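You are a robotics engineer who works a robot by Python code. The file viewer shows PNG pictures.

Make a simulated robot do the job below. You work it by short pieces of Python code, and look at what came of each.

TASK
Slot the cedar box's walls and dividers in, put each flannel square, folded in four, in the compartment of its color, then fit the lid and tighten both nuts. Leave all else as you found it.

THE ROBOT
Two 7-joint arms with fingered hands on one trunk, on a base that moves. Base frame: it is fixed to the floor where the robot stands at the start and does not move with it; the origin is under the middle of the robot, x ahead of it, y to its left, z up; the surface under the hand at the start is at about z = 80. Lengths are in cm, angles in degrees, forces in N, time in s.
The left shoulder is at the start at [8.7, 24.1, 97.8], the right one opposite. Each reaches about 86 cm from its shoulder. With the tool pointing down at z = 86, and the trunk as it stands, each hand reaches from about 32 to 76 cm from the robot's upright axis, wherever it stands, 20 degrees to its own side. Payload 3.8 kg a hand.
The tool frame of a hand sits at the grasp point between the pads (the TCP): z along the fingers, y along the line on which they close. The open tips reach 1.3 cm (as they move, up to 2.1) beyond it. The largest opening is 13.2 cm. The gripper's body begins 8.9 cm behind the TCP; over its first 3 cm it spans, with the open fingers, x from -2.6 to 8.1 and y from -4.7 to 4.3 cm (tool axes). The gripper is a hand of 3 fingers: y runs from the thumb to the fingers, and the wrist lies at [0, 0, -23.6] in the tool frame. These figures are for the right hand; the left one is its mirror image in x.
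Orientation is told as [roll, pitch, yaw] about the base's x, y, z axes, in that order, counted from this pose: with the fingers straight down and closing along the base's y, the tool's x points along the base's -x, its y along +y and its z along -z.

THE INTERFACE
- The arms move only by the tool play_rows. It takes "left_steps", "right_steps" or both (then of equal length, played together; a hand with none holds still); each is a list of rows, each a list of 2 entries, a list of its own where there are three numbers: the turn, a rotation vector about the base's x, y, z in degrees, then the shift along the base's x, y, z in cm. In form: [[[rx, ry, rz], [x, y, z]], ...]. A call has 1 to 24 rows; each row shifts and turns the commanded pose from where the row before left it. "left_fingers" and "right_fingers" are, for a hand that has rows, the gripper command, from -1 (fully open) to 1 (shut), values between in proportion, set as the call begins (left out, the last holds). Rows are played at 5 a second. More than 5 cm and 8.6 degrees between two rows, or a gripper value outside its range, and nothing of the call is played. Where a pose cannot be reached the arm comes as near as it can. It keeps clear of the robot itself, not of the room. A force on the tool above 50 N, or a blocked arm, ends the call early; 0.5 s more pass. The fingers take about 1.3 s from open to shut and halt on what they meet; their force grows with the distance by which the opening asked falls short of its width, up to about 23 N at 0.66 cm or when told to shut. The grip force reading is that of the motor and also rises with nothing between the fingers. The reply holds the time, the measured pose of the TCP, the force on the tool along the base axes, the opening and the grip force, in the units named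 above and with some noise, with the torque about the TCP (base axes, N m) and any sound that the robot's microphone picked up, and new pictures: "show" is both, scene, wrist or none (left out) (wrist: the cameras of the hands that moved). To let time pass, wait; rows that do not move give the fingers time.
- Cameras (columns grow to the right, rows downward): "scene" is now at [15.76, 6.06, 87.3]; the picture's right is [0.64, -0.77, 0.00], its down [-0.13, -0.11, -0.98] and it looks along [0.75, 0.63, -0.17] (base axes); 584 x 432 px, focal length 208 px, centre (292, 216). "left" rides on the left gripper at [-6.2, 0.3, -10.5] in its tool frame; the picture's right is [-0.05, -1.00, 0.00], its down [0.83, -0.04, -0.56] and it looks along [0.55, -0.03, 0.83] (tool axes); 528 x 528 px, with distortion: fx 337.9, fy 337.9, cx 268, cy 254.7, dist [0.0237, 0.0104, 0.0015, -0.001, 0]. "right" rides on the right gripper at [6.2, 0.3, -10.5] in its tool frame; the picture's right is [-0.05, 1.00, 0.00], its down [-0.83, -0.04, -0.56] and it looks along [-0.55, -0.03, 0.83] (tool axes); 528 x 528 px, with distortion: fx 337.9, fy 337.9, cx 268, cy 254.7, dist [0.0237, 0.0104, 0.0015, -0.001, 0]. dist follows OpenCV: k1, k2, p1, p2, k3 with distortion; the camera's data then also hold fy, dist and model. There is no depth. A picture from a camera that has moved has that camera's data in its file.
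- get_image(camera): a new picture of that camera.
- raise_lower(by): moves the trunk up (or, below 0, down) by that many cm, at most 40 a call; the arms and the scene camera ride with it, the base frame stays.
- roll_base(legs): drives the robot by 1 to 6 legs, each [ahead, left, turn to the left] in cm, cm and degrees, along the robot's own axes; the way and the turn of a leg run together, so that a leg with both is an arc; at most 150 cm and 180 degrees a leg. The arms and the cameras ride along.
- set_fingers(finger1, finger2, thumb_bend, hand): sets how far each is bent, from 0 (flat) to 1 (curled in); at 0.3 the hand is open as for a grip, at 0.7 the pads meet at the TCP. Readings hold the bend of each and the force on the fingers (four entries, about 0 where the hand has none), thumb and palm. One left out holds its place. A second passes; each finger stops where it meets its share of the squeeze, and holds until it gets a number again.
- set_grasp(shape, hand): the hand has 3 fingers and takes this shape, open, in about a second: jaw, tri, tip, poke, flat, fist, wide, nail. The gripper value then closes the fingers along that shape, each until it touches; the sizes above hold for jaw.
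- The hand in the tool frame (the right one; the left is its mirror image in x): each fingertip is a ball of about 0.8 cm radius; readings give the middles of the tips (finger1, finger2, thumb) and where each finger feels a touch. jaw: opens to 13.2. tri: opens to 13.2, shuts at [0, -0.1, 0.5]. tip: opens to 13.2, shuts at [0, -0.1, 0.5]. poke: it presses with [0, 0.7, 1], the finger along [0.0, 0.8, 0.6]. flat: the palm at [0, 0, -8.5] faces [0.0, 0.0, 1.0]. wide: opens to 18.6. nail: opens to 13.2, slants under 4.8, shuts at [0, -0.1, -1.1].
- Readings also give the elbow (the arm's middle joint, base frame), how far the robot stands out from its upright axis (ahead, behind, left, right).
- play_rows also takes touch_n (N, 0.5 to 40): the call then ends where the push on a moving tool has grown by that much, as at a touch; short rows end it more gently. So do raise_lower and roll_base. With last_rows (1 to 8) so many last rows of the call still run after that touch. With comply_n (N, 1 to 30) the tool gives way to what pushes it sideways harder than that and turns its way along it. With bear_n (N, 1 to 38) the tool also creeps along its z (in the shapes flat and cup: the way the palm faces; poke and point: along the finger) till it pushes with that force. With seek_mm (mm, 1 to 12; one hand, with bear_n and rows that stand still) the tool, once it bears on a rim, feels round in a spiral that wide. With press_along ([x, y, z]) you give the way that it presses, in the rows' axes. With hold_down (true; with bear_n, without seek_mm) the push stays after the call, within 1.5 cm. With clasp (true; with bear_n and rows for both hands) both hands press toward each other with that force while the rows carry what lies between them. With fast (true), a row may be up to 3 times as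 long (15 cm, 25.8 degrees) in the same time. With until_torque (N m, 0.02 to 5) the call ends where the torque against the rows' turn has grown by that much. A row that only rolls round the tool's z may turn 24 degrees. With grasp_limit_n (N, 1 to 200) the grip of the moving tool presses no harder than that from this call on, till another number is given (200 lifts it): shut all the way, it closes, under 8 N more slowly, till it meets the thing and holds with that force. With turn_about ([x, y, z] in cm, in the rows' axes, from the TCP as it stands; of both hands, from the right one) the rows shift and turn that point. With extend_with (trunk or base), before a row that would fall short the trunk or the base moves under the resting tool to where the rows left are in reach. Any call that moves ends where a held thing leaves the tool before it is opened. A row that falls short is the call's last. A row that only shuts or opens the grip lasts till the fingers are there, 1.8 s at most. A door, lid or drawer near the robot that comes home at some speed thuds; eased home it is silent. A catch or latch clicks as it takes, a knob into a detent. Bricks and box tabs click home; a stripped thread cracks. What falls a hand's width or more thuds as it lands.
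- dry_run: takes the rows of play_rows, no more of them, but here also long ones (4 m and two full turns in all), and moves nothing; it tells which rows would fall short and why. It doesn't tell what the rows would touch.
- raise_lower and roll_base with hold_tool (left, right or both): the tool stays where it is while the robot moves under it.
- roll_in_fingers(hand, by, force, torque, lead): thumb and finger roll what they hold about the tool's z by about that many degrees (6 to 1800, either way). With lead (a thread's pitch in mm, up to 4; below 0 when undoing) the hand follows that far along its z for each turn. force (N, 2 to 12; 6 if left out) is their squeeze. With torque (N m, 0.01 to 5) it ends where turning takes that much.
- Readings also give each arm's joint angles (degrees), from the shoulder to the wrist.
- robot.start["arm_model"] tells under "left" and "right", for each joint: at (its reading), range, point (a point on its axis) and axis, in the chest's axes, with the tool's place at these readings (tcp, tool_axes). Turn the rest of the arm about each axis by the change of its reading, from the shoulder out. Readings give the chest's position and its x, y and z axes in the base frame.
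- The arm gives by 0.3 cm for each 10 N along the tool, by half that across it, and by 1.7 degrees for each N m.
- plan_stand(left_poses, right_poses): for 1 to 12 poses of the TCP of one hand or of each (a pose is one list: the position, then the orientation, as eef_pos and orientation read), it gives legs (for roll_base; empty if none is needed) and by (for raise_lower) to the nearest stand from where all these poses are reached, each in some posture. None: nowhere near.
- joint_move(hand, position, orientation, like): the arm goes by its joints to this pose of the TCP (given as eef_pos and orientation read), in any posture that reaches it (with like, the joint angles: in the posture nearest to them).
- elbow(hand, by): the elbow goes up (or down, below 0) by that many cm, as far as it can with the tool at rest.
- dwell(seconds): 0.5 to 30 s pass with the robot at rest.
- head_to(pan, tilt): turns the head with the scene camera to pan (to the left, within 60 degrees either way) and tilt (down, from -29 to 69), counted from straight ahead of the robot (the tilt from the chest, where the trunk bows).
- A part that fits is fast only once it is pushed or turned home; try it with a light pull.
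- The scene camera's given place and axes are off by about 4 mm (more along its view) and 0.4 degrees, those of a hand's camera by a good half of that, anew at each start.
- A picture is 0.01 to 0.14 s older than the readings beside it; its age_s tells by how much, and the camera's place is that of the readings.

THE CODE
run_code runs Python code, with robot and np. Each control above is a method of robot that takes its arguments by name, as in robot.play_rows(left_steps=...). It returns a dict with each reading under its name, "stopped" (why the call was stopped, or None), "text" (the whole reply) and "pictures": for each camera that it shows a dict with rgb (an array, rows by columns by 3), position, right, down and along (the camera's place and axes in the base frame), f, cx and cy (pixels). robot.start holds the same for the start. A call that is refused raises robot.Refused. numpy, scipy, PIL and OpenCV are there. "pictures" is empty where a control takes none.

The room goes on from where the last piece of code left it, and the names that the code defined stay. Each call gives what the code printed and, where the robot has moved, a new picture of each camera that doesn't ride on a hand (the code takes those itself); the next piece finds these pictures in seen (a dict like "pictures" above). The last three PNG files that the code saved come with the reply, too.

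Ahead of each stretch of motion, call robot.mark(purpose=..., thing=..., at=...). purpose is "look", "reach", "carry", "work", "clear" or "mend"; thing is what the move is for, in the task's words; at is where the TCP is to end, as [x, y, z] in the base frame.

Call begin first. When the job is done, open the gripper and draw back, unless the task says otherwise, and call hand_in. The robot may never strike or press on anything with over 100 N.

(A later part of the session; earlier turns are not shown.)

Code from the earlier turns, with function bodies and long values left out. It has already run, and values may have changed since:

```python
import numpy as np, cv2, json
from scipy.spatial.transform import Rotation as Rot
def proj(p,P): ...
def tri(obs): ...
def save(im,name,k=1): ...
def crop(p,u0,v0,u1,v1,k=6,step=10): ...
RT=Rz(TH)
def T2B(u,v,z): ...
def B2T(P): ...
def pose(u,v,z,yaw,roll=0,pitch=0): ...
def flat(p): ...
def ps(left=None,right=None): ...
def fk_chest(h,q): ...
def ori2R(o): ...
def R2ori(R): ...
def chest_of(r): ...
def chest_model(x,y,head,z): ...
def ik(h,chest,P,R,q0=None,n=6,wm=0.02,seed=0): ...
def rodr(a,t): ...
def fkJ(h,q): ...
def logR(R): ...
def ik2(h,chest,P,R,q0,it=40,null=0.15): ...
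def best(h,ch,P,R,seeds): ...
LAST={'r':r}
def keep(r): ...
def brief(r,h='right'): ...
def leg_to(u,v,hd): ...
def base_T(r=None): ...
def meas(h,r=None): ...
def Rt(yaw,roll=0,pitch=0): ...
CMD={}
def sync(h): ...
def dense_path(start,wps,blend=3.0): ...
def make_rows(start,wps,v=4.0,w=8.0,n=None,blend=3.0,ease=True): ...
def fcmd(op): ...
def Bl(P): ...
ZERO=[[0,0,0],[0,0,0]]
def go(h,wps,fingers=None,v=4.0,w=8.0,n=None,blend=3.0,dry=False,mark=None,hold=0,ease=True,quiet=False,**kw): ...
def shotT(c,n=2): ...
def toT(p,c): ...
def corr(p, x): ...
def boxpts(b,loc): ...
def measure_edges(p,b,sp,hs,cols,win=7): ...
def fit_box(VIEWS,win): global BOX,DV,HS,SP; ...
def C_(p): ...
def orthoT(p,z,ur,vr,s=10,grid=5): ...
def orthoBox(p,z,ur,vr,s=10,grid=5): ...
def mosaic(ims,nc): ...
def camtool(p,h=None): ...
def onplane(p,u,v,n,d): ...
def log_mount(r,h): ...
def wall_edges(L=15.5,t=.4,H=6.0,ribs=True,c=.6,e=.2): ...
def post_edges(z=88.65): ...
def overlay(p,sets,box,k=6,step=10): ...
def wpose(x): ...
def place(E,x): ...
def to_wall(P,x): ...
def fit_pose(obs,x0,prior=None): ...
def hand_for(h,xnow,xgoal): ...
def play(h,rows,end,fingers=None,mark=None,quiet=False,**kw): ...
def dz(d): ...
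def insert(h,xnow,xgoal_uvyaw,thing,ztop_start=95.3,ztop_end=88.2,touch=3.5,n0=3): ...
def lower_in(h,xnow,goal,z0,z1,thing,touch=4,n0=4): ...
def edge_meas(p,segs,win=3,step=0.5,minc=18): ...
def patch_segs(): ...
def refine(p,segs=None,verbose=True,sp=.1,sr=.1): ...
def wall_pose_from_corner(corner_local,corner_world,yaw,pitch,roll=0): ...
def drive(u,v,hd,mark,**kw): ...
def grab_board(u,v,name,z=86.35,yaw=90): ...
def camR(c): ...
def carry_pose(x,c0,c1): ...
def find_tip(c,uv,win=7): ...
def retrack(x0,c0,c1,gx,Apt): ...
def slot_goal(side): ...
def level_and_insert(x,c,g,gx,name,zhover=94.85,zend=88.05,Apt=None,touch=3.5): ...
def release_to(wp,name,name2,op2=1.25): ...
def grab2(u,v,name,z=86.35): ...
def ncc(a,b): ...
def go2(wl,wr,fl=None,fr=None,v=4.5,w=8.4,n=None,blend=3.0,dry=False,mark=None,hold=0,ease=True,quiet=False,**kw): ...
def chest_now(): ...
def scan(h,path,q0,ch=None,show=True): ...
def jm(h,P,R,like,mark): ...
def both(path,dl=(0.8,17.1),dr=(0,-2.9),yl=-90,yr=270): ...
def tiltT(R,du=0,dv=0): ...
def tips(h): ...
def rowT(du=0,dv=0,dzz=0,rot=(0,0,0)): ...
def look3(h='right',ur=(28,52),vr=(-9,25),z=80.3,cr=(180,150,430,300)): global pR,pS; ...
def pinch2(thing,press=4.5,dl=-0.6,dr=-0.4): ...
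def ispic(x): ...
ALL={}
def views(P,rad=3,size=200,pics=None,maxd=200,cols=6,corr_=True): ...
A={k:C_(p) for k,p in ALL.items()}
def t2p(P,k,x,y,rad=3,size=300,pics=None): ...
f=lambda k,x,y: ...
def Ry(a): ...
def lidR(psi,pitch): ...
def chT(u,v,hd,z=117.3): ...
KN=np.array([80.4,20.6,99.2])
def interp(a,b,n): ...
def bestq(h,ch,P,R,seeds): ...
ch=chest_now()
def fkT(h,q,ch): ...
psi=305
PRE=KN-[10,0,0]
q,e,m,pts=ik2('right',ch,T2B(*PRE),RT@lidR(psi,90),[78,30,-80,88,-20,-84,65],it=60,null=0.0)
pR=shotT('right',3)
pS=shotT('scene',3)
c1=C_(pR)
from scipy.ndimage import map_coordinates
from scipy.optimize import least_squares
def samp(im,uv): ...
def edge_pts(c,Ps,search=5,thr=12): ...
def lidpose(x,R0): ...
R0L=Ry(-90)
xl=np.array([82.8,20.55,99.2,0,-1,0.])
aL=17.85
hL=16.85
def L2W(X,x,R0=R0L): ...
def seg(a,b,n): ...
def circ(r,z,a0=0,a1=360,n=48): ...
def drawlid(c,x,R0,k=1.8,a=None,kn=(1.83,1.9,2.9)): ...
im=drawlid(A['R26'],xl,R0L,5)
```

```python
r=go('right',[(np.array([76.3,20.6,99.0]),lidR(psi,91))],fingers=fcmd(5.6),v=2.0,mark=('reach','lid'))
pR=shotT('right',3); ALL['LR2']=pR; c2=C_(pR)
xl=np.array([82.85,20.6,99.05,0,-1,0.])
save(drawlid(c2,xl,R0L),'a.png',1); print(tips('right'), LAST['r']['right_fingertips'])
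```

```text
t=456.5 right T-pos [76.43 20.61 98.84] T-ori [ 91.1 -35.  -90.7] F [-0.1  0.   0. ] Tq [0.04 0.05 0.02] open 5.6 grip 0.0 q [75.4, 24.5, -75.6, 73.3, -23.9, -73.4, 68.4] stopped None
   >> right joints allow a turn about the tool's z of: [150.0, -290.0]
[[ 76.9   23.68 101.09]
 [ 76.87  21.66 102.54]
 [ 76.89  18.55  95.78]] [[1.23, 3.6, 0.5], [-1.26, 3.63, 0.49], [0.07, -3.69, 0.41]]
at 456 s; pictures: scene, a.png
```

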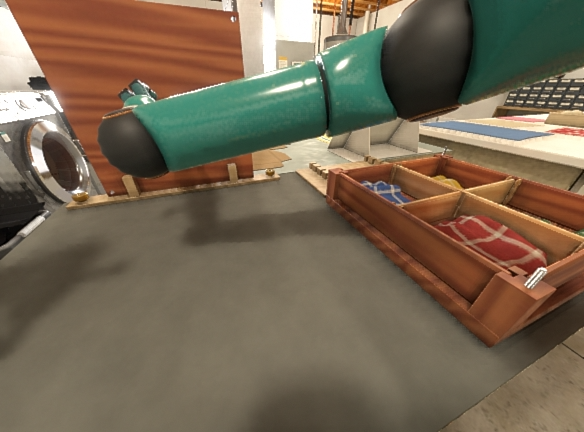

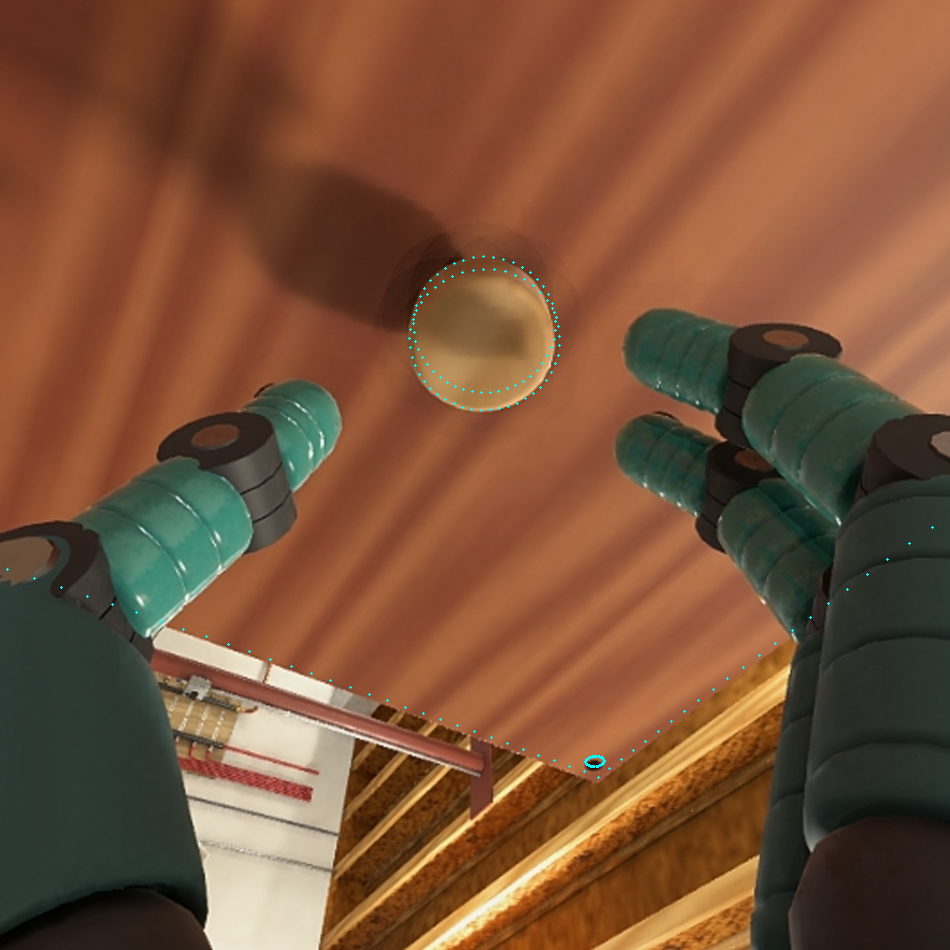

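```python
def outline(c,cen,rad,n=72,rng=(0.8,1.25)):
    out=[]
    for t in np.linspace(0,2*np.pi,n,endpoint=False):
        d=np.array([np.cos(t),np.sin(t)]); s=np.arange(rad*rng[0],rad*rng[1],.25)
        pr=samp(c['rgb'],np.array(cen)+s[:,None]*d); ratio=pr[:,1]/(pr[:,0]+1)
        g=ratio[:-6]-ratio[6:]; j=np.argmax(g); out.append(np.array(cen)+s[j+3]*d)
    return np.array(out)
o1=outline(c1,(261.3,145.7),32); o2=outline(c2,(267.5,186),42)
from scipy.spatial import ConvexHull
def sd_hull(pts,q):
    h=ConvexHull(pts); return (q@h.equations[:,:2].T+h.equations[:,2]).max(1)
def res(x):
    X=np.vstack([circ(x[3],0,n=90),circ(x[3],-x[4],n=90)]); W=L2W(X,np.r_[x[:3],0,-1,0])
    return np.r_[sd_hull(proj(c1,W),o1),sd_hull(proj(c2,W+[0,x[5],x[6]]),o2),x[5]/0.1,x[6]/0.1]
s=least_squares(res,[80,20.6,99,1.8,1.0,0,0],loss='soft_l1',f_scale=0.5); print(np.round(s.x,2),np.std(s.fun))
im=crop(pR,215,130,320,240,8,0)
for u in o2: cv2.circle(im,(int((u[0]-215+.5)*8),int((u[1]-130+.5)*8)),2,(0,255,255),-1)
save(im,'a.png',1)
```

```text
[79.86 20.59 98.85  1.81  1.15 -0.05  0.08] 1.752354524585597
at 456 s; pictures: a.png
```

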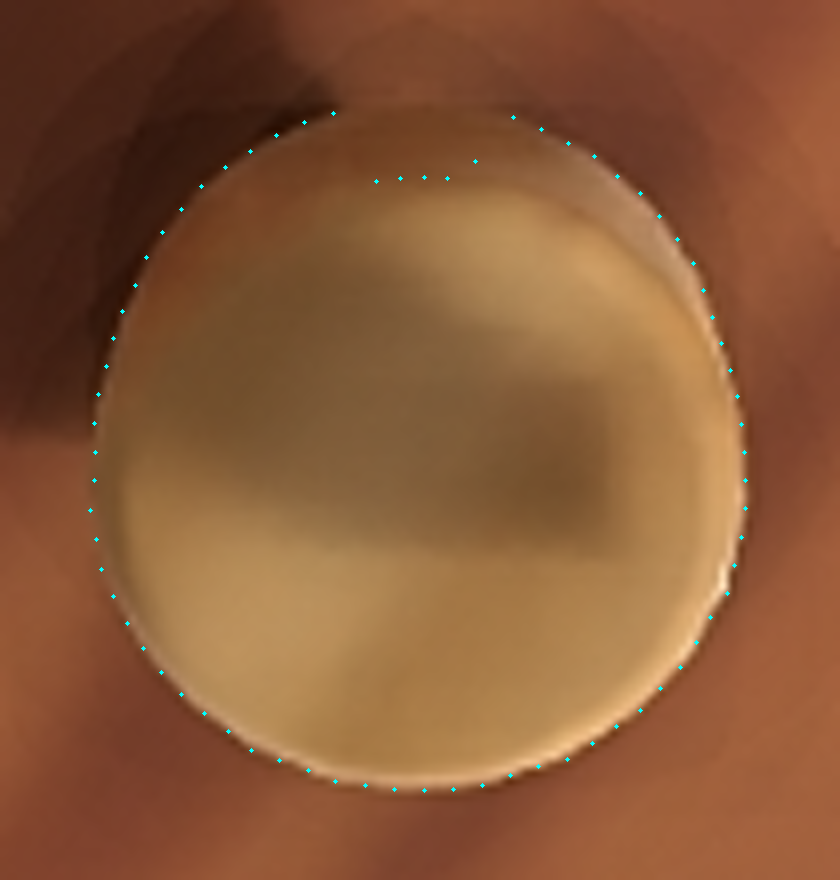

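```python
r=go('right',[(np.array([79.95,20.52,99.05]),lidR(psi,91))],v=1.4,mark=('reach','lid'),touch_n=6)
robot.mark(purpose='reach',thing='lid',at=Bl(CMD['right'][0]))
r=keep(robot.play_rows(right_steps=[ZERO]*6,right_fingers=1.0)); brief(r,'right')
print(r['right_finger forces'],r['right_fingertips'],r['right_bend'])
pR=shotT('right',3); ALL['LR3']=pR; c3=C_(pR)
save(drawlid(c3,xl,R0L,kn=(1.8,1.85,3.0)),'a.png',1)
```

```text
t=458.3 right T-pos [79.97 20.74 99.14] T-ori [ 91.1 -35.  -90.7] F [ 0.1 -0.2 -0.4] Tq [ 0.01 -0.02 -0.03] open 5.6 grip 0.1 q [77.1, 21.4, -74.6, 62.4, -24.2, -65.9, 70.3] stopped None
   >> right joints allow a turn about the tool's z of: [130.0, -280.0]
t=460.7 right T-pos [79.98 20.69 99.12] T-ori [ 91.2 -35.  -90.6] F [ 1.  -1.   0.9] Tq [-0.04 -0.04  0.06] open 2.84 grip 16.2 q [77.1, 21.5, -74.6, 62.4, -24.2, -65.9, 70.2] stopped None
   >> right joints allow a turn about the tool's z of: [130.0, -280.0]
[7.1, 7.2, 0.0, 0.0, 13.9, 0.0] [[1.19, 2.07, 0.53], [-1.23, 1.86, 0.44], [-0.03, -2.28, 0.24]] [0.63, 0.64, 0.6]
at 461 s; pictures: scene, a.png
```

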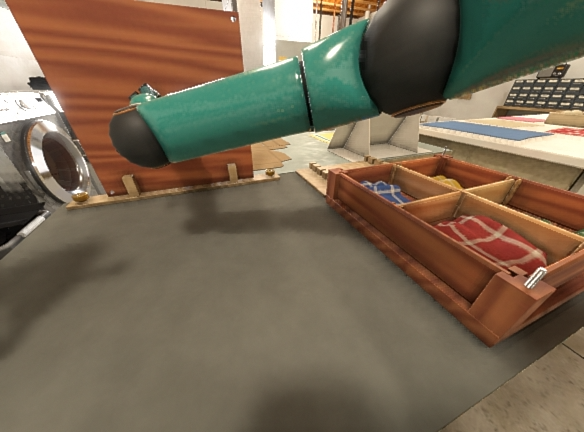

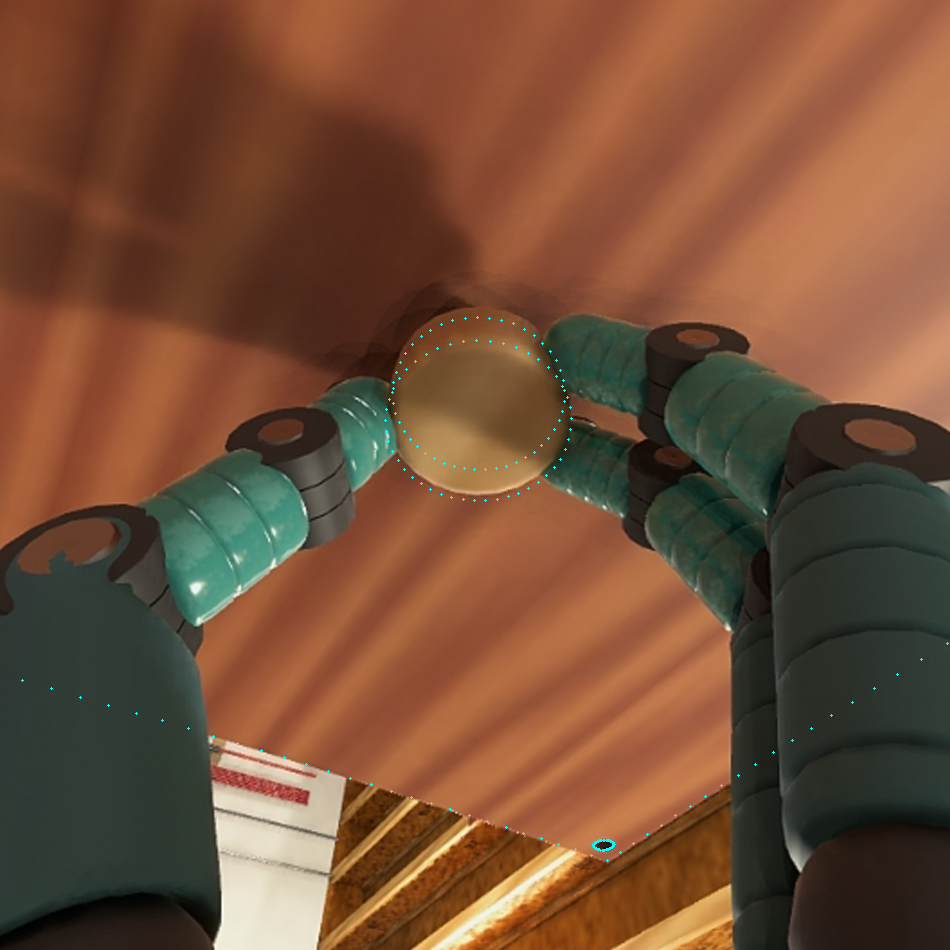

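```python
r=go('right',[(np.array([79.85,20.55,106.3]),lidR(psi,91))],v=1.3,mark=('carry','lid'),hold=2,touch_n=14)
print(r['right_finger forces'],r['right_fingertips'],r['right_bend'])
pR=shotT('right',3); ALL['LR4']=pR; c4=C_(pR)
save(drawlid(c4,xl+np.r_[meas('right')[0]-np.array([79.98,20.69,99.12]),0,0,0],R0L,kn=(1.8,1.85,3.0)),'a.png',1)
```

```text
t=464.4 right T-pos [ 79.95  20.62 106.29] T-ori [ 90.7 -35.1 -90.3] F [ 0.2 -0.4 -5.7] Tq [-0.01  0.18 -0.01] open 2.69 grip 22.9 q [81.9, 26.4, -71.0, 71.6, -16.8, -69.2, 61.6] stopped None
   >> right joints allow a turn about the tool's z of: [160.0, -280.0]
[13.2, 9.2, 0.0, 0.1, 22.1, 0.0] [[1.13, 1.91, 0.48], [-1.21, 1.74, 0.51], [-0.01, -2.43, 0.32]] [0.63, 0.65, 0.6]
at 464 s; pictures: scene, a.png
```

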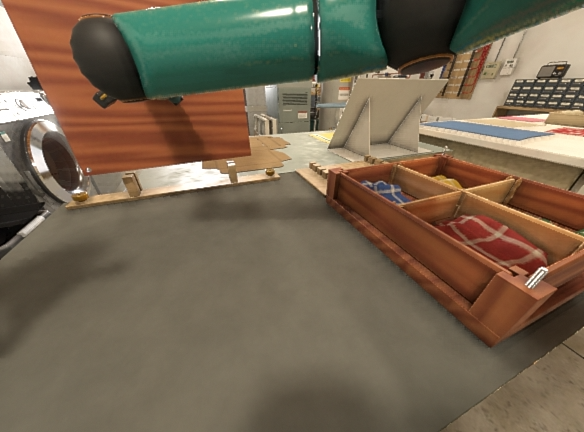

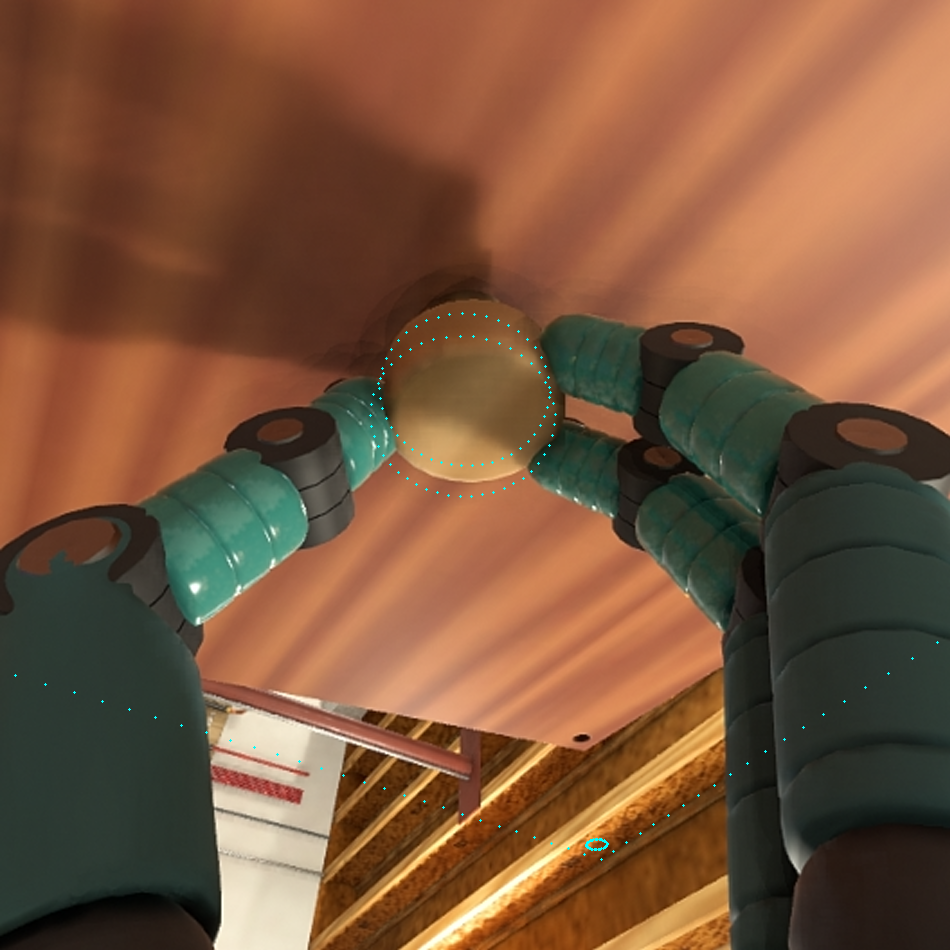

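```python
pS=shotT('scene',3); cS=C_(pS); ALL['LS4']=pS
save(crop(pS,50,110,290,210,5),'a.png',1); save(crop(pR,200,350,410,430,6),'b.png',1); save(crop(pR,190,140,340,290,6),'c.png',1)
```

```text
at 464 s; pictures: a.png, b.png, c.png
```

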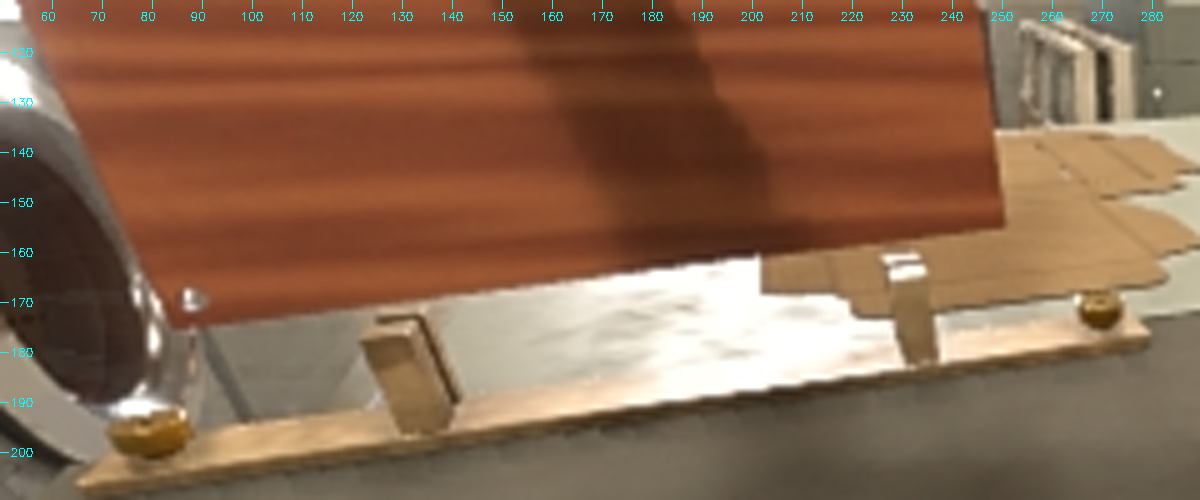

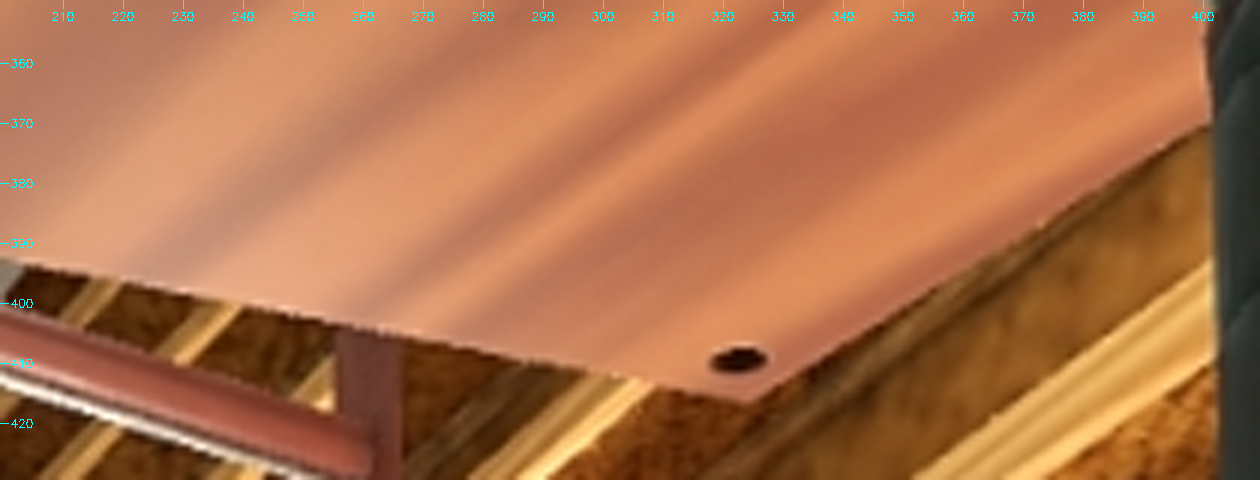

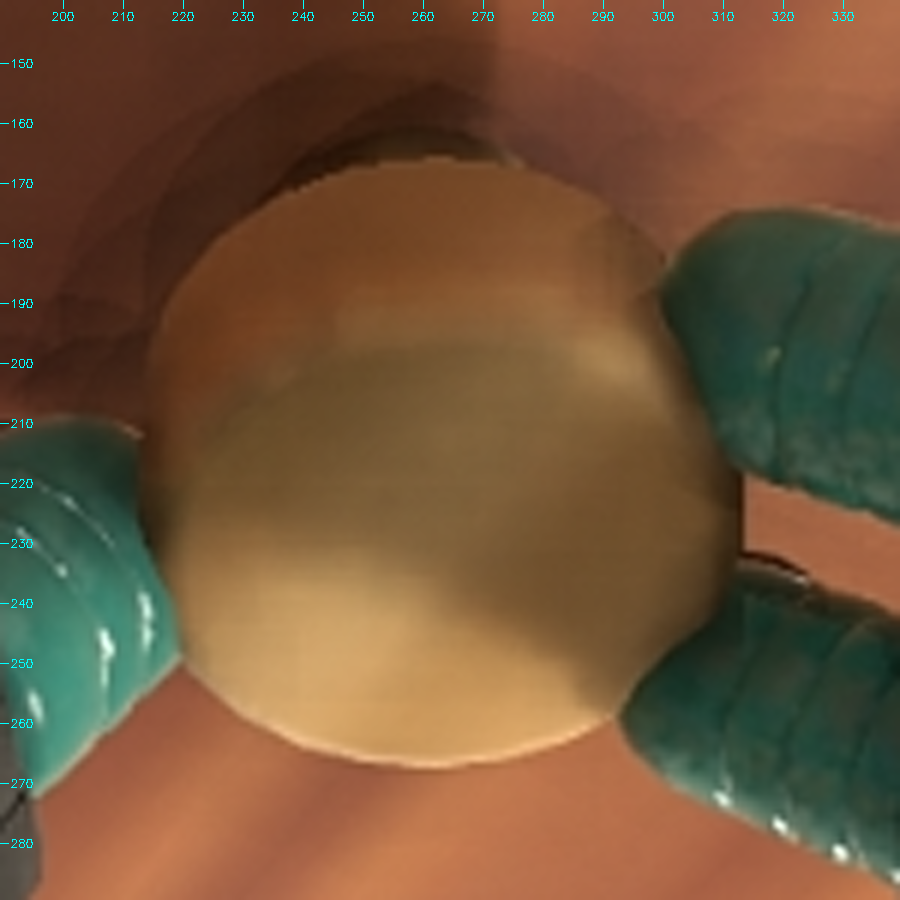

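```python
def linedist(c,P0,P1,q):
    uv=proj(c,seg(P0,P1,200)); out=[]
    for p in np.atleast_2d(q):
        j=np.clip(np.argmin(np.linalg.norm(uv-p,axis=1)),1,198); t=uv[j+1]-uv[j-1]; t/=np.linalg.norm(t)
        out.append(t[0]*(p-uv[j])[1]-t[1]*(p-uv[j])[0])
    return np.array(out)
KR,KZ0,KZ1=1.8,1.8,3.05
knob_out=np.array([(214,201),(218,188),(226,178),(240,169.3),(260,165.5),(280,169),(293,176),(313,225),(229,259),(243,265),(261,267.2),(278,264.5),(290,260)],float)
def res(x):
    W=lambda X:L2W(X,x)
    o=[(proj(c4,W([hL,-hL,0]))-(322.6,409.5))/0.4,
       linedist(c4,W([aL+2,-aL,0]),W([-aL,-aL,0]),[(203.5,393.3),(256,403.5),(300,412)])/0.4,
       linedist(c4,W([aL,-aL-2,0]),W([aL,aL,0]),[(400,370.3),(356,397.2),(330,413)])/0.6,
       sd_hull(proj(c4,W(np.vstack([circ(KR,KZ0,n=90),circ(KR,KZ1,n=90)]))),knob_out)/1.5,
       (proj(cS,W([-hL,hL,0]))-(88,169.3))/1,(proj(cS,W([-aL,aL,0]))-(83.8,175.2))/1,(proj(cS,W([-aL,-aL,0]))-(250.3,154.7))/1]
    return np.concatenate(o)
s=least_squares(res,[82.8,20.6,106,0,8,-5]); print(np.round(s.x,2),np.round(s.fun,1))
P,R=lidpose(s.x,R0L); Pm,Rm=meas('right')
print('tips in lid frame',np.round((tips('right')-P)@R,2), 'radial',np.round(np.linalg.norm(((tips('right')-P)@R)[:,:2],axis=1),2))
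print('lid normal in tool',np.round(Rm.T@R[:,2],3),'lid centre in tool',np.round(Rm.T@(P-Pm),2))
```

```text
[ 82.78  21.09 105.83  -0.1    7.98   5.61] [ 0.2  2.4 -0.3 -0.7 -0.5  1.2  0.5 -0.2 -0.9 -0.   0.4  0.7  0.4  0.  -0.1 -0.6  0.1  0.1  0.1  0.   0.3 -0.4  1.1 -0.1  0.7  0.1  0.3]
tips in lid frame [[ 1.06  1.78  2.38]
 [ 2.23 -0.22  2.71]
 [-1.86 -1.64  2.43]] radial [2.07 2.24 2.48]
lid normal in tool [-0.164  0.067 -0.984] lid centre in tool [ 0.67 -0.13  2.83]
at 464 s; pictures: none, as the robot has not moved
```

```python
Pl,Rl=lidpose(s.x,R0L); IH=(Rm.T@(Pl-Pm),Rm.T@Rl)
wps=[(np.array([75.5,15.5,107.5]),lidR(psi,62)),(np.array([67,4,106.5]),lidR(psi,28)),(np.array([56,-10,103.]),lidR(psi,4)),(np.array([47,-22.0,100.]),lidR(psi,0))]
rows=make_rows(CMD['right'],wps,v=2.6,w=5.0,blend=5); print(len(rows))
P,R=CMD['right']; q=LAST['r']['right_joint angles']
for i,row in enumerate(rows):
    P=P+RT.T@np.array(row[1]); R=Rot.from_rotvec(np.radians(RT.T@np.array(row[0]))).as_matrix()@R
    q=scan('right',[(P,R)],q,show=False)[-1]
    cs=np.array([(aL,aL,-.8),(aL,-aL,-.8),(-aL,-aL,-.8),(-aL,aL,-.8)])
    c_t=(cs@IH[1].T+IH[0])@R.T+P
    if i%3==0 or i==len(rows)-1: print(i,np.round(P),np.round(q),np.round(c_t).tolist())
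d=robot.dry_run(right_steps=rows[:24]); print(d['text'])
```

```text
27
0 [ 79.  20. 106.] [ 79.  27. -65.  74. -16. -69.  56.] [[85.0, 39.0, 123.0], [88.0, 3.0, 123.0], [82.0, 3.0, 88.0], [78.0, 38.0, 88.0]]
3 [ 77.  17. 107.] [ 77.  31. -53.  85.   1. -76.  38.] [[86.0, 36.0, 122.0], [90.0, 0.0, 121.0], [75.0, 0.0, 89.0], [71.0, 36.0, 90.0]]
6 [ 75.  14. 107.] [ 79.  37. -49.  91.  22. -84.  32.] [[87.0, 33.0, 120.0], [90.0, -3.0, 118.0], [67.0, -3.0, 90.0], [64.0, 32.0, 92.0]]
9 [ 71.   9. 107.] [ 86.  49. -55.  95.  47. -87.  32.] [[87.0, 28.0, 116.0], [89.0, -8.0, 113.0], [60.0, -8.0, 92.0], [57.0, 28.0, 95.0]]
12 [ 67.   4. 106.] [ 93.  60. -63.  96.  71. -86.  29.] [[84.0, 23.0, 111.0], [86.0, -13.0, 108.0], [52.0, -13.0, 95.0], [51.0, 22.0, 98.0]]
15 [ 63.  -2. 105.] [ 94.  70. -68. 100.  85. -86.  24.] [[80.0, 17.0, 106.0], [81.0, -19.0, 103.0], [46.0, -19.0, 97.0], [45.0, 17.0, 100.0]]
18 [ 58.  -8. 104.] [ 92.  79. -69. 102.  95. -88.  17.] [[76.0, 11.0, 101.0], [76.0, -25.0, 98.0], [40.0, -25.0, 98.0], [40.0, 11.0, 102.0]]
21 [ 53. -14. 102.] [ 86.  90. -68. 107. 100. -88.  11.] [[71.0, 5.0, 98.0], [71.0, -31.0, 95.0], [35.0, -31.0, 99.0], [35.0, 5.0, 102.0]]
24 [ 49. -20. 101.] [ 76. 101. -64. 113. 103. -84.   4.] [[66.0, -1.0, 96.0], [66.0, -37.0, 93.0], [30.0, -37.0, 98.0], [31.0, -1.0, 101.0]]
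26 [ 47. -22. 100.] [ 70. 106. -60. 114. 104. -82.   0.] [[64.0, -4.0, 95.0], [64.0, -39.0, 92.0], [29.0, -39.0, 97.0], [29.0, -4.0, 101.0]]
every row is in reach
right fingertips at the last pose, as now bent (base frame): [[53.0, 6.8, 100.6], [55.0, 5.4, 100.6], [51.8, 2.5, 100.6]]
at 464 s; pictures: scene
```

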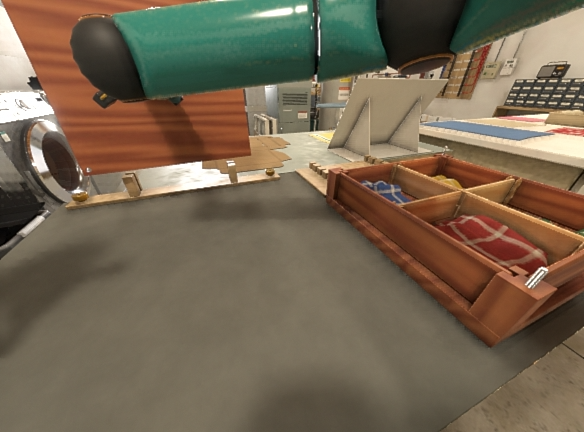

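```python
wps=[(np.array([75.5,15.5,107.8]),lidR(psi,62)),(np.array([67,4,107]),lidR(psi,28)),(np.array([57,-9,104.]),lidR(psi,8)),(np.array([49,-19.5,101.]),tiltT(lidR(psi,4),-2,0))]
r=go('right',wps,n=24,blend=5,mark=('carry','lid'))
print(r['right_finger forces'],r['right_fingertips'],r['right_bend'])
pR=shotT('right',3); ALL['LR5']=pR; c5=C_(pR); pS=shotT('scene',3); cS=C_(pS); ALL['LS5']=pS
save(pR['rgb'],'a.png',1.8); save(pS['rgb'],'b.png',2)
```

```text
t=469.6 right T-pos [ 48.8  -19.5  101.01] T-ori [  2.2  -3.8 -54.9] F [-0.4 -0.9 -4.8] Tq [-0.   -0.03  0.03] open 2.63 grip 22.9 q [52.1, 98.0, -34.0, 114.7, 97.3, -89.6, 7.4] stopped None
   >> right joints allow a turn about the tool's z of: [160.0, -180.0]
[13.5, 10.1, 0.0, 0.0, 19.3, 0.1] [[1.2, 1.95, 0.47], [-1.21, 1.74, 0.51], [0.05, -2.28, 0.44]] [0.63, 0.65, 0.61]
at 470 s; pictures: scene, a.png, b.png
```

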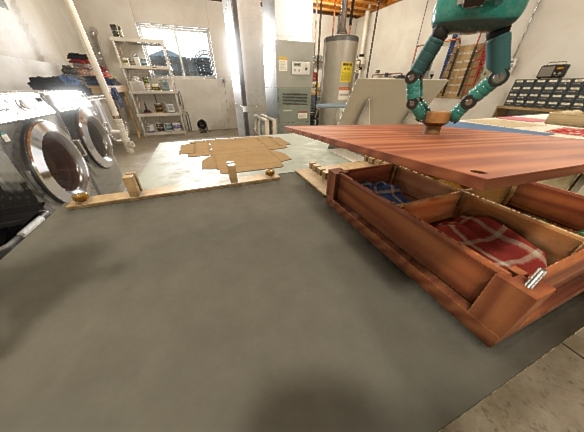

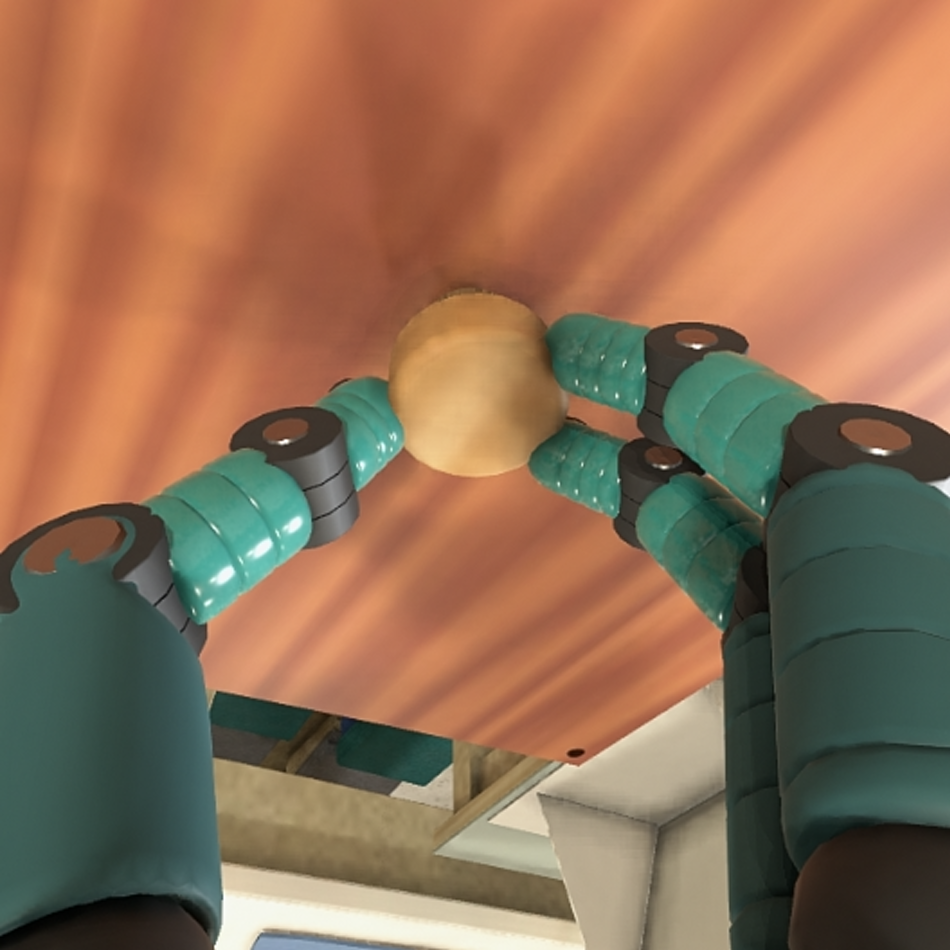

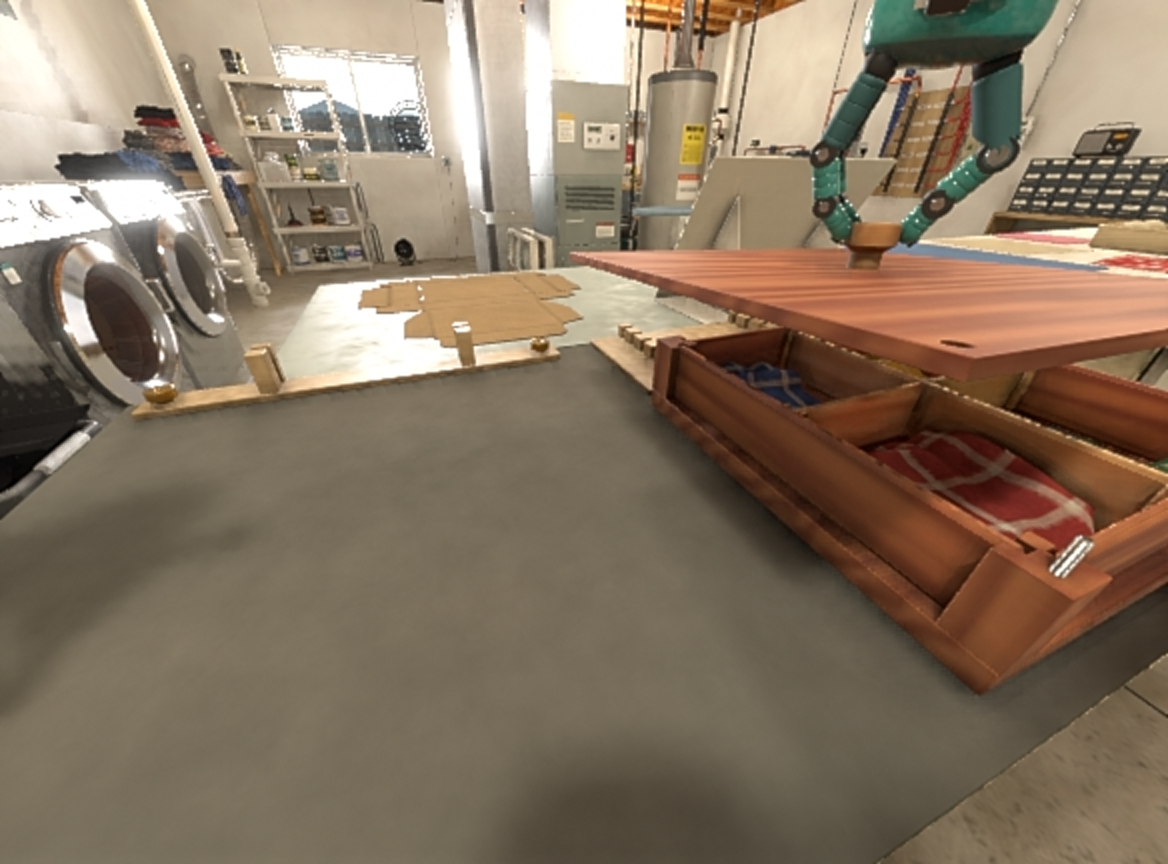

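```python
save(crop(pS,430,150,584,210,8),'a.png',1); save(crop(pR,110,365,410,435,4),'b.png',1); save(crop(pS,275,100,480,150,6),'c.png',1)
```

```text
at 470 s; pictures: a.png, b.png, c.png
```

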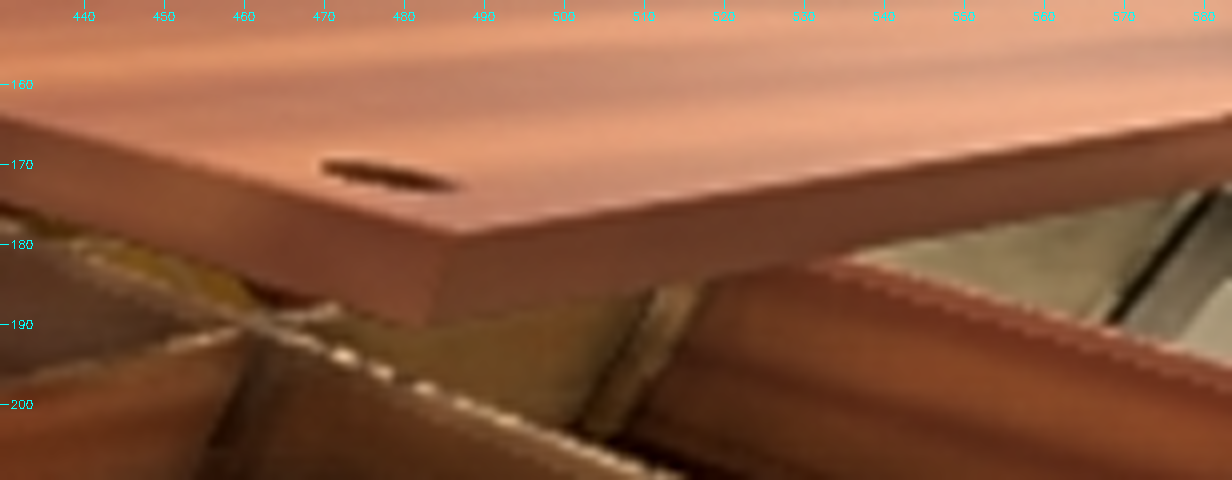

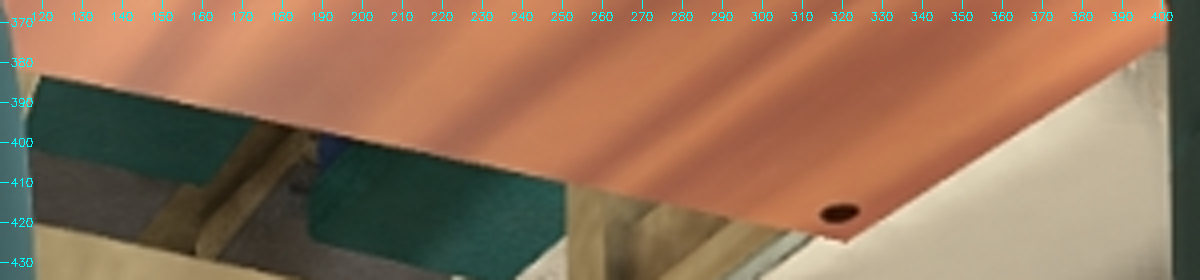

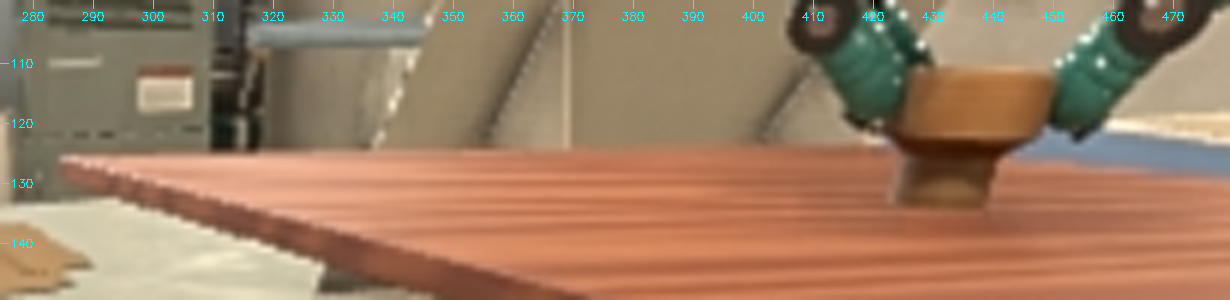

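```python
I3=np.eye(3); TL=0.8
def darkcen(c,uv,w=9,h=6):
    u,v=int(round(uv[0])),int(round(uv[1])); g=c['rgb'][v-h:v+h+1,u-w:u+w+1].astype(float).sum(2)
    bg=np.median(g); m=np.clip((bg-g)/(bg-g.min())-0.35,0,None); yy,xx=np.mgrid[v-h:v+h+1,u-w:u+w+1]
    return np.array([(m*xx).sum(),(m*yy).sum()])/m.sum()
def fitlid(cR,cS,x0,hR=None,hS=None,knobS=None,edgesS=True,show=True,free=False):
    x=np.array(x0,float)
    for it in range(3):
        W=lambda X:L2W(X,x,I3)
        E=[]
        for c,a,b,n in [(cR,(aL-1.5,-aL,0),(aL-15,-aL,0),30),(cR,(aL,-aL+1.5,0),(aL,-aL+9,0),20)]+([(cS,(-aL+1,aL,0),(aL-2,aL,0),30),(cS,(-aL,aL-1,0),(-aL,2,0),24)] if edgesS else []):
            X=seg(a,b,n)
            for i,uv,nn in edge_pts(c,W(X),search=4 if it==0 else 2.5,thr=10): E.append((c,X[i],uv,nn))
        def res(y):
            a_=y[6] if free else aL
            o=[((proj(c,L2W(X*[a_/aL,a_/aL,1],y,I3))-uv)@nn)/1.0 for c,X,uv,nn in E]
            h_=y[7] if free else hL
            if hR is not None: o+=list((proj(cR,L2W([h_,-h_,0],y,I3))-hR)/0.25)
            if hS is not None: o+=list((proj(cS,L2W([-h_,h_,0],y,I3))-hS)/0.25)
            if knobS is not None: o+=list((proj(cS,L2W([0,0,0],y,I3))-knobS)/1.0)
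            o+=list((y[:6]-x0[:6])/np.array([1,1,1,3,3,3]))
            return np.array(o)
        s=least_squares(res,np.r_[x[:6],aL,hL] if free else x[:6],loss='soft_l1'); x=s.x
    if show: print('lid',np.round(x,2),'sd',np.round(np.sqrt(np.diag(np.linalg.inv(s.jac.T@s.jac))),2),'n',len(E),'rms',np.round(np.std(s.fun[:len(E)]),2),'pts',np.round(s.fun[len(E):-6],1))
    return x
hR=darkcen(c5,(319.5,417.5),8,4); hS=darkcen(cS,(478,171.3),11,4); print(hR,hS)
def res(x):
    W=lambda X:L2W(X,x,I3)
    return np.concatenate([proj(c5,W([hL,-hL,0]))-hR,proj(cS,W([-hL,hL,0]))-hS,proj(cS,W([-aL,aL,0]))-(486,178.5),proj(cS,W([aL,aL,0]))-(284.5,125.5),proj(cS,W([0,0,0]))-(431.3,132.5),linedist(c5,W([aL+2,-aL,0]),W([-aL,-aL,0]),[(120,383.2),(250,410)]),linedist(c5,W([aL,-aL-2,0]),W([aL,aL,0]),[(400,376)])])
s=least_squares(res,[49,-19,98,0,3,0]); print(np.round(s.x,2),np.round(s.fun,1))
x5=fitlid(c5,cS,s.x,hR,hS,(431.3,132.5)); x5f=fitlid(c5,cS,s.x,hR,hS,(431.3,132.5),free=True)
P,R=lidpose(x5,I3); Pm,Rm=meas('right')
print('tips in lid frame',np.round((tips('right')-P)@R,2))
print('lid normal in tool',np.round(Rm.T@R[:,2],3),'lid centre in tool',np.round(Rm.T@(P-Pm),2))
save(drawlid(c5,x5,I3,kn=(1.8,1.8,3.05)),'a.png',1); save(drawlid(cS,x5,I3,k=3,kn=(1.8,1.8,3.05))[200:700,800:],'b.png',1)
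```

```text
[319.48303681 417.94374287] [476.92436236 172.07339001]
[ 48.49 -18.92  98.19   1.7    3.57  -0.88] [ 0.1  1.   0.9 -0.  -0.6 -0.1 -0.1 -0.1 -0.8  0.2 -0.3  0.1  0.8]
lid [ 48.41 -18.79  98.21   1.6    3.58  -0.97] sd [0.26 0.4  0.18 0.19 0.08 0.17] n 94 rms 0.36 pts [-0.1  3.4  0.5  2.3 -0.9  0.1]
lid [ 48.48 -18.85  98.16   1.78   3.66  -0.98  18.    16.89] sd [0.28 0.44 0.19 0.23 0.12 0.24 0.15 0.17] n 78 rms 0.23 pts [-0.3  0.1  0.2 -0.3 -1.1  0.4]
tips in lid frame [[ 1.15  1.46  2.36]
 [ 2.39 -0.6   2.61]
 [-1.58 -1.97  2.23]]
lid normal in tool [-0.125  0.073 -0.99 ] lid centre in tool [ 0.99 -0.01  2.74]
at 470 s; pictures: a.png, b.png
```

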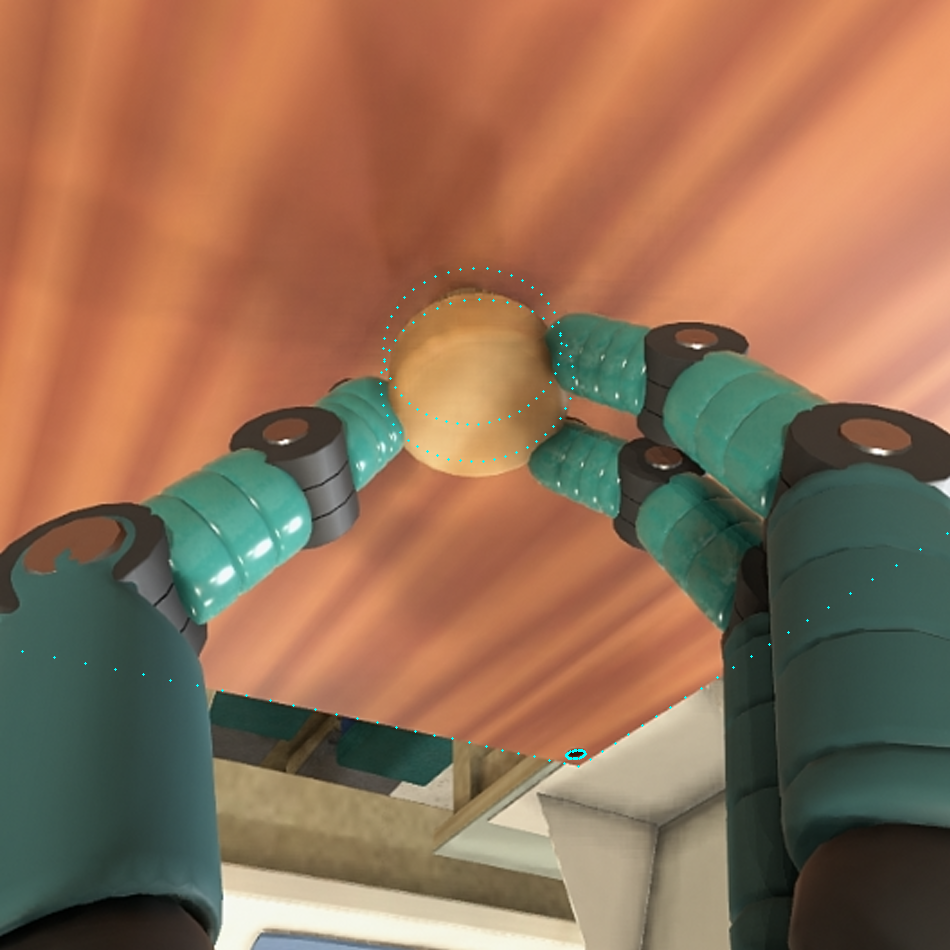

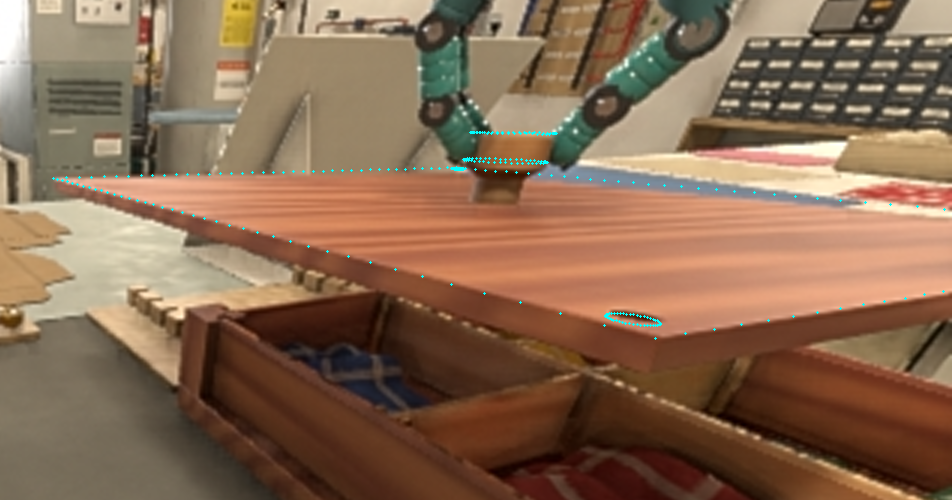

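```python
def knob_outline(c,x):
    W=L2W(np.vstack([circ(KR,KZ0,n=90),circ(KR,KZ1,n=90)]),x,I3); uv=proj(c,W); cen=uv.mean(0); out=[]
    for a in list(range(-170,-110,8))+list(range(-70,-45,8))+list(range(60,135,8)):
        t=np.radians(a); d=np.array([np.cos(t),np.sin(t)]); s=np.arange(38,64,.25)
        pr=samp(c['rgb'],np.array([266,213.])+s[:,None]*d); ratio=(pr[:,1]-pr[:,2])/(pr[:,0]+1)
        g=ratio[:-6]-ratio[6:]; j=np.argmax(g); out.append(np.array([266,213.])+s[j+3]*d)
    return np.array(out)
ko=knob_outline(c5,x5)
im=crop(pR,200,140,335,285,6,0)
for u in ko: cv2.circle(im,(int((u[0]-200+.5)*6),int((u[1]-140+.5)*6)),2,(0,255,255),-1)
save(im,'a.png',1)
KZ0,KZ1=1.8,3.05; aL=17.95; hL=16.85
def fitlid(cR,cS,x0,hR=None,hS=None,ko=None,edges=None,show=True,free=False,extra=None):
    x=np.array(x0,float); KX=np.vstack([circ(KR,KZ0,n=90),circ(KR,KZ1,n=90)])
    for it in range(3):
        W=lambda X:L2W(X,x,I3)
        E=[]
        for c,a,b,n in [(cR,(aL-1.5,-aL,0),(aL-15,-aL,0),30),(cR,(aL,-aL+1.5,0),(aL,-aL+9,0),20)]+(edges if edges is not None else [(cS,(-aL+1,aL,0),(aL-2,aL,0),30),(cS,(-aL,aL-1,0),(-aL,2,0),24)]):
            X=seg(a,b,n)
            for i,uv,nn in edge_pts(c,W(X),search=4 if it==0 else 2.5,thr=10): E.append((c,X[i],uv,nn))
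        def res(y):
            a_=y[6] if free else aL; h_=y[7] if free else hL
            o=[((proj(c,L2W(X*[a_/aL,a_/aL,1],y,I3))-uv)@nn)/1.0 for c,X,uv,nn in E]
            if ko is not None: o+=list(sd_hull(proj(cR,L2W(KX,y,I3)),ko)/2.0)
            if hR is not None: o+=list((proj(cR,L2W([h_,-h_,0],y,I3))-hR)/0.25)
            if hS is not None: o+=list((proj(cS,L2W([-h_,h_,0],y,I3))-hS)/0.35)
            for c,X,uv,sg in (extra or []): o+=list((proj(c,L2W(X,y,I3))-uv)/sg)
            o+=list((y[:6]-np.array(x0[:6]))/np.array([1,1,1,3,3,3]))
            return np.array(o)
        s=least_squares(res,np.r_[x[:6],aL,hL] if free else x[:6],loss='soft_l1'); x=s.x
    nk=0 if ko is None else len(ko)
    if show: print('lid',np.round(x,2),'sd',np.round(np.sqrt(np.diag(np.linalg.inv(s.jac.T@s.jac))),2),'n',len(E),'rms',np.round(np.std(s.fun[:len(E)]),2),'knob',np.round(np.median(np.abs(s.fun[len(E):len(E)+nk]))*2,1) if nk else None,'pts',np.round(s.fun[len(E)+nk:-6],1))
    return x
hS=np.array([478.2,171.3])
x5=fitlid(c5,cS,x5,hR,hS,ko); fitlid(c5,cS,x5,hR,hS,ko,free=True); fitlid(c5,cS,x5,hR,None,ko,edges=[])
P,R=lidpose(x5,I3)
print('tips in lid frame',np.round((tips('right')-P)@R,2))
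print('lid normal in tool',np.round(Rm.T@R[:,2],3),'lid centre in tool',np.round(Rm.T@(P-Pm),2))
```

```text
lid [ 48.7  -19.25  98.     1.88   3.64  -0.71] sd [0.02 0.03 0.02 0.06 0.06 0.04] n 93 rms 0.18 knob 1.1 pts [0.2 0.5 0.  2.3]
lid [ 48.72 -19.24  97.99   2.04   3.72  -0.79  18.1   16.96] sd [0.03 0.03 0.02 0.12 0.08 0.08 0.1  0.11] n 96 rms 0.2 knob 0.9 pts [-0.3 -0.4  0.   1.1]
lid [ 48.68 -19.17  98.13   2.06   3.8   -0.82] sd [0.04 0.06 0.09 0.17 0.13 0.1 ] n 49 rms 0.1 knob 0.8 pts [-0.1  0.1]
tips in lid frame [[ 0.85  1.93  2.54]
 [ 2.08 -0.14  2.79]
 [-1.9  -1.48  2.41]]
lid normal in tool [-0.129  0.071 -0.989] lid centre in tool [ 0.46 -0.05  2.99]
at 470 s; pictures: a.png
```

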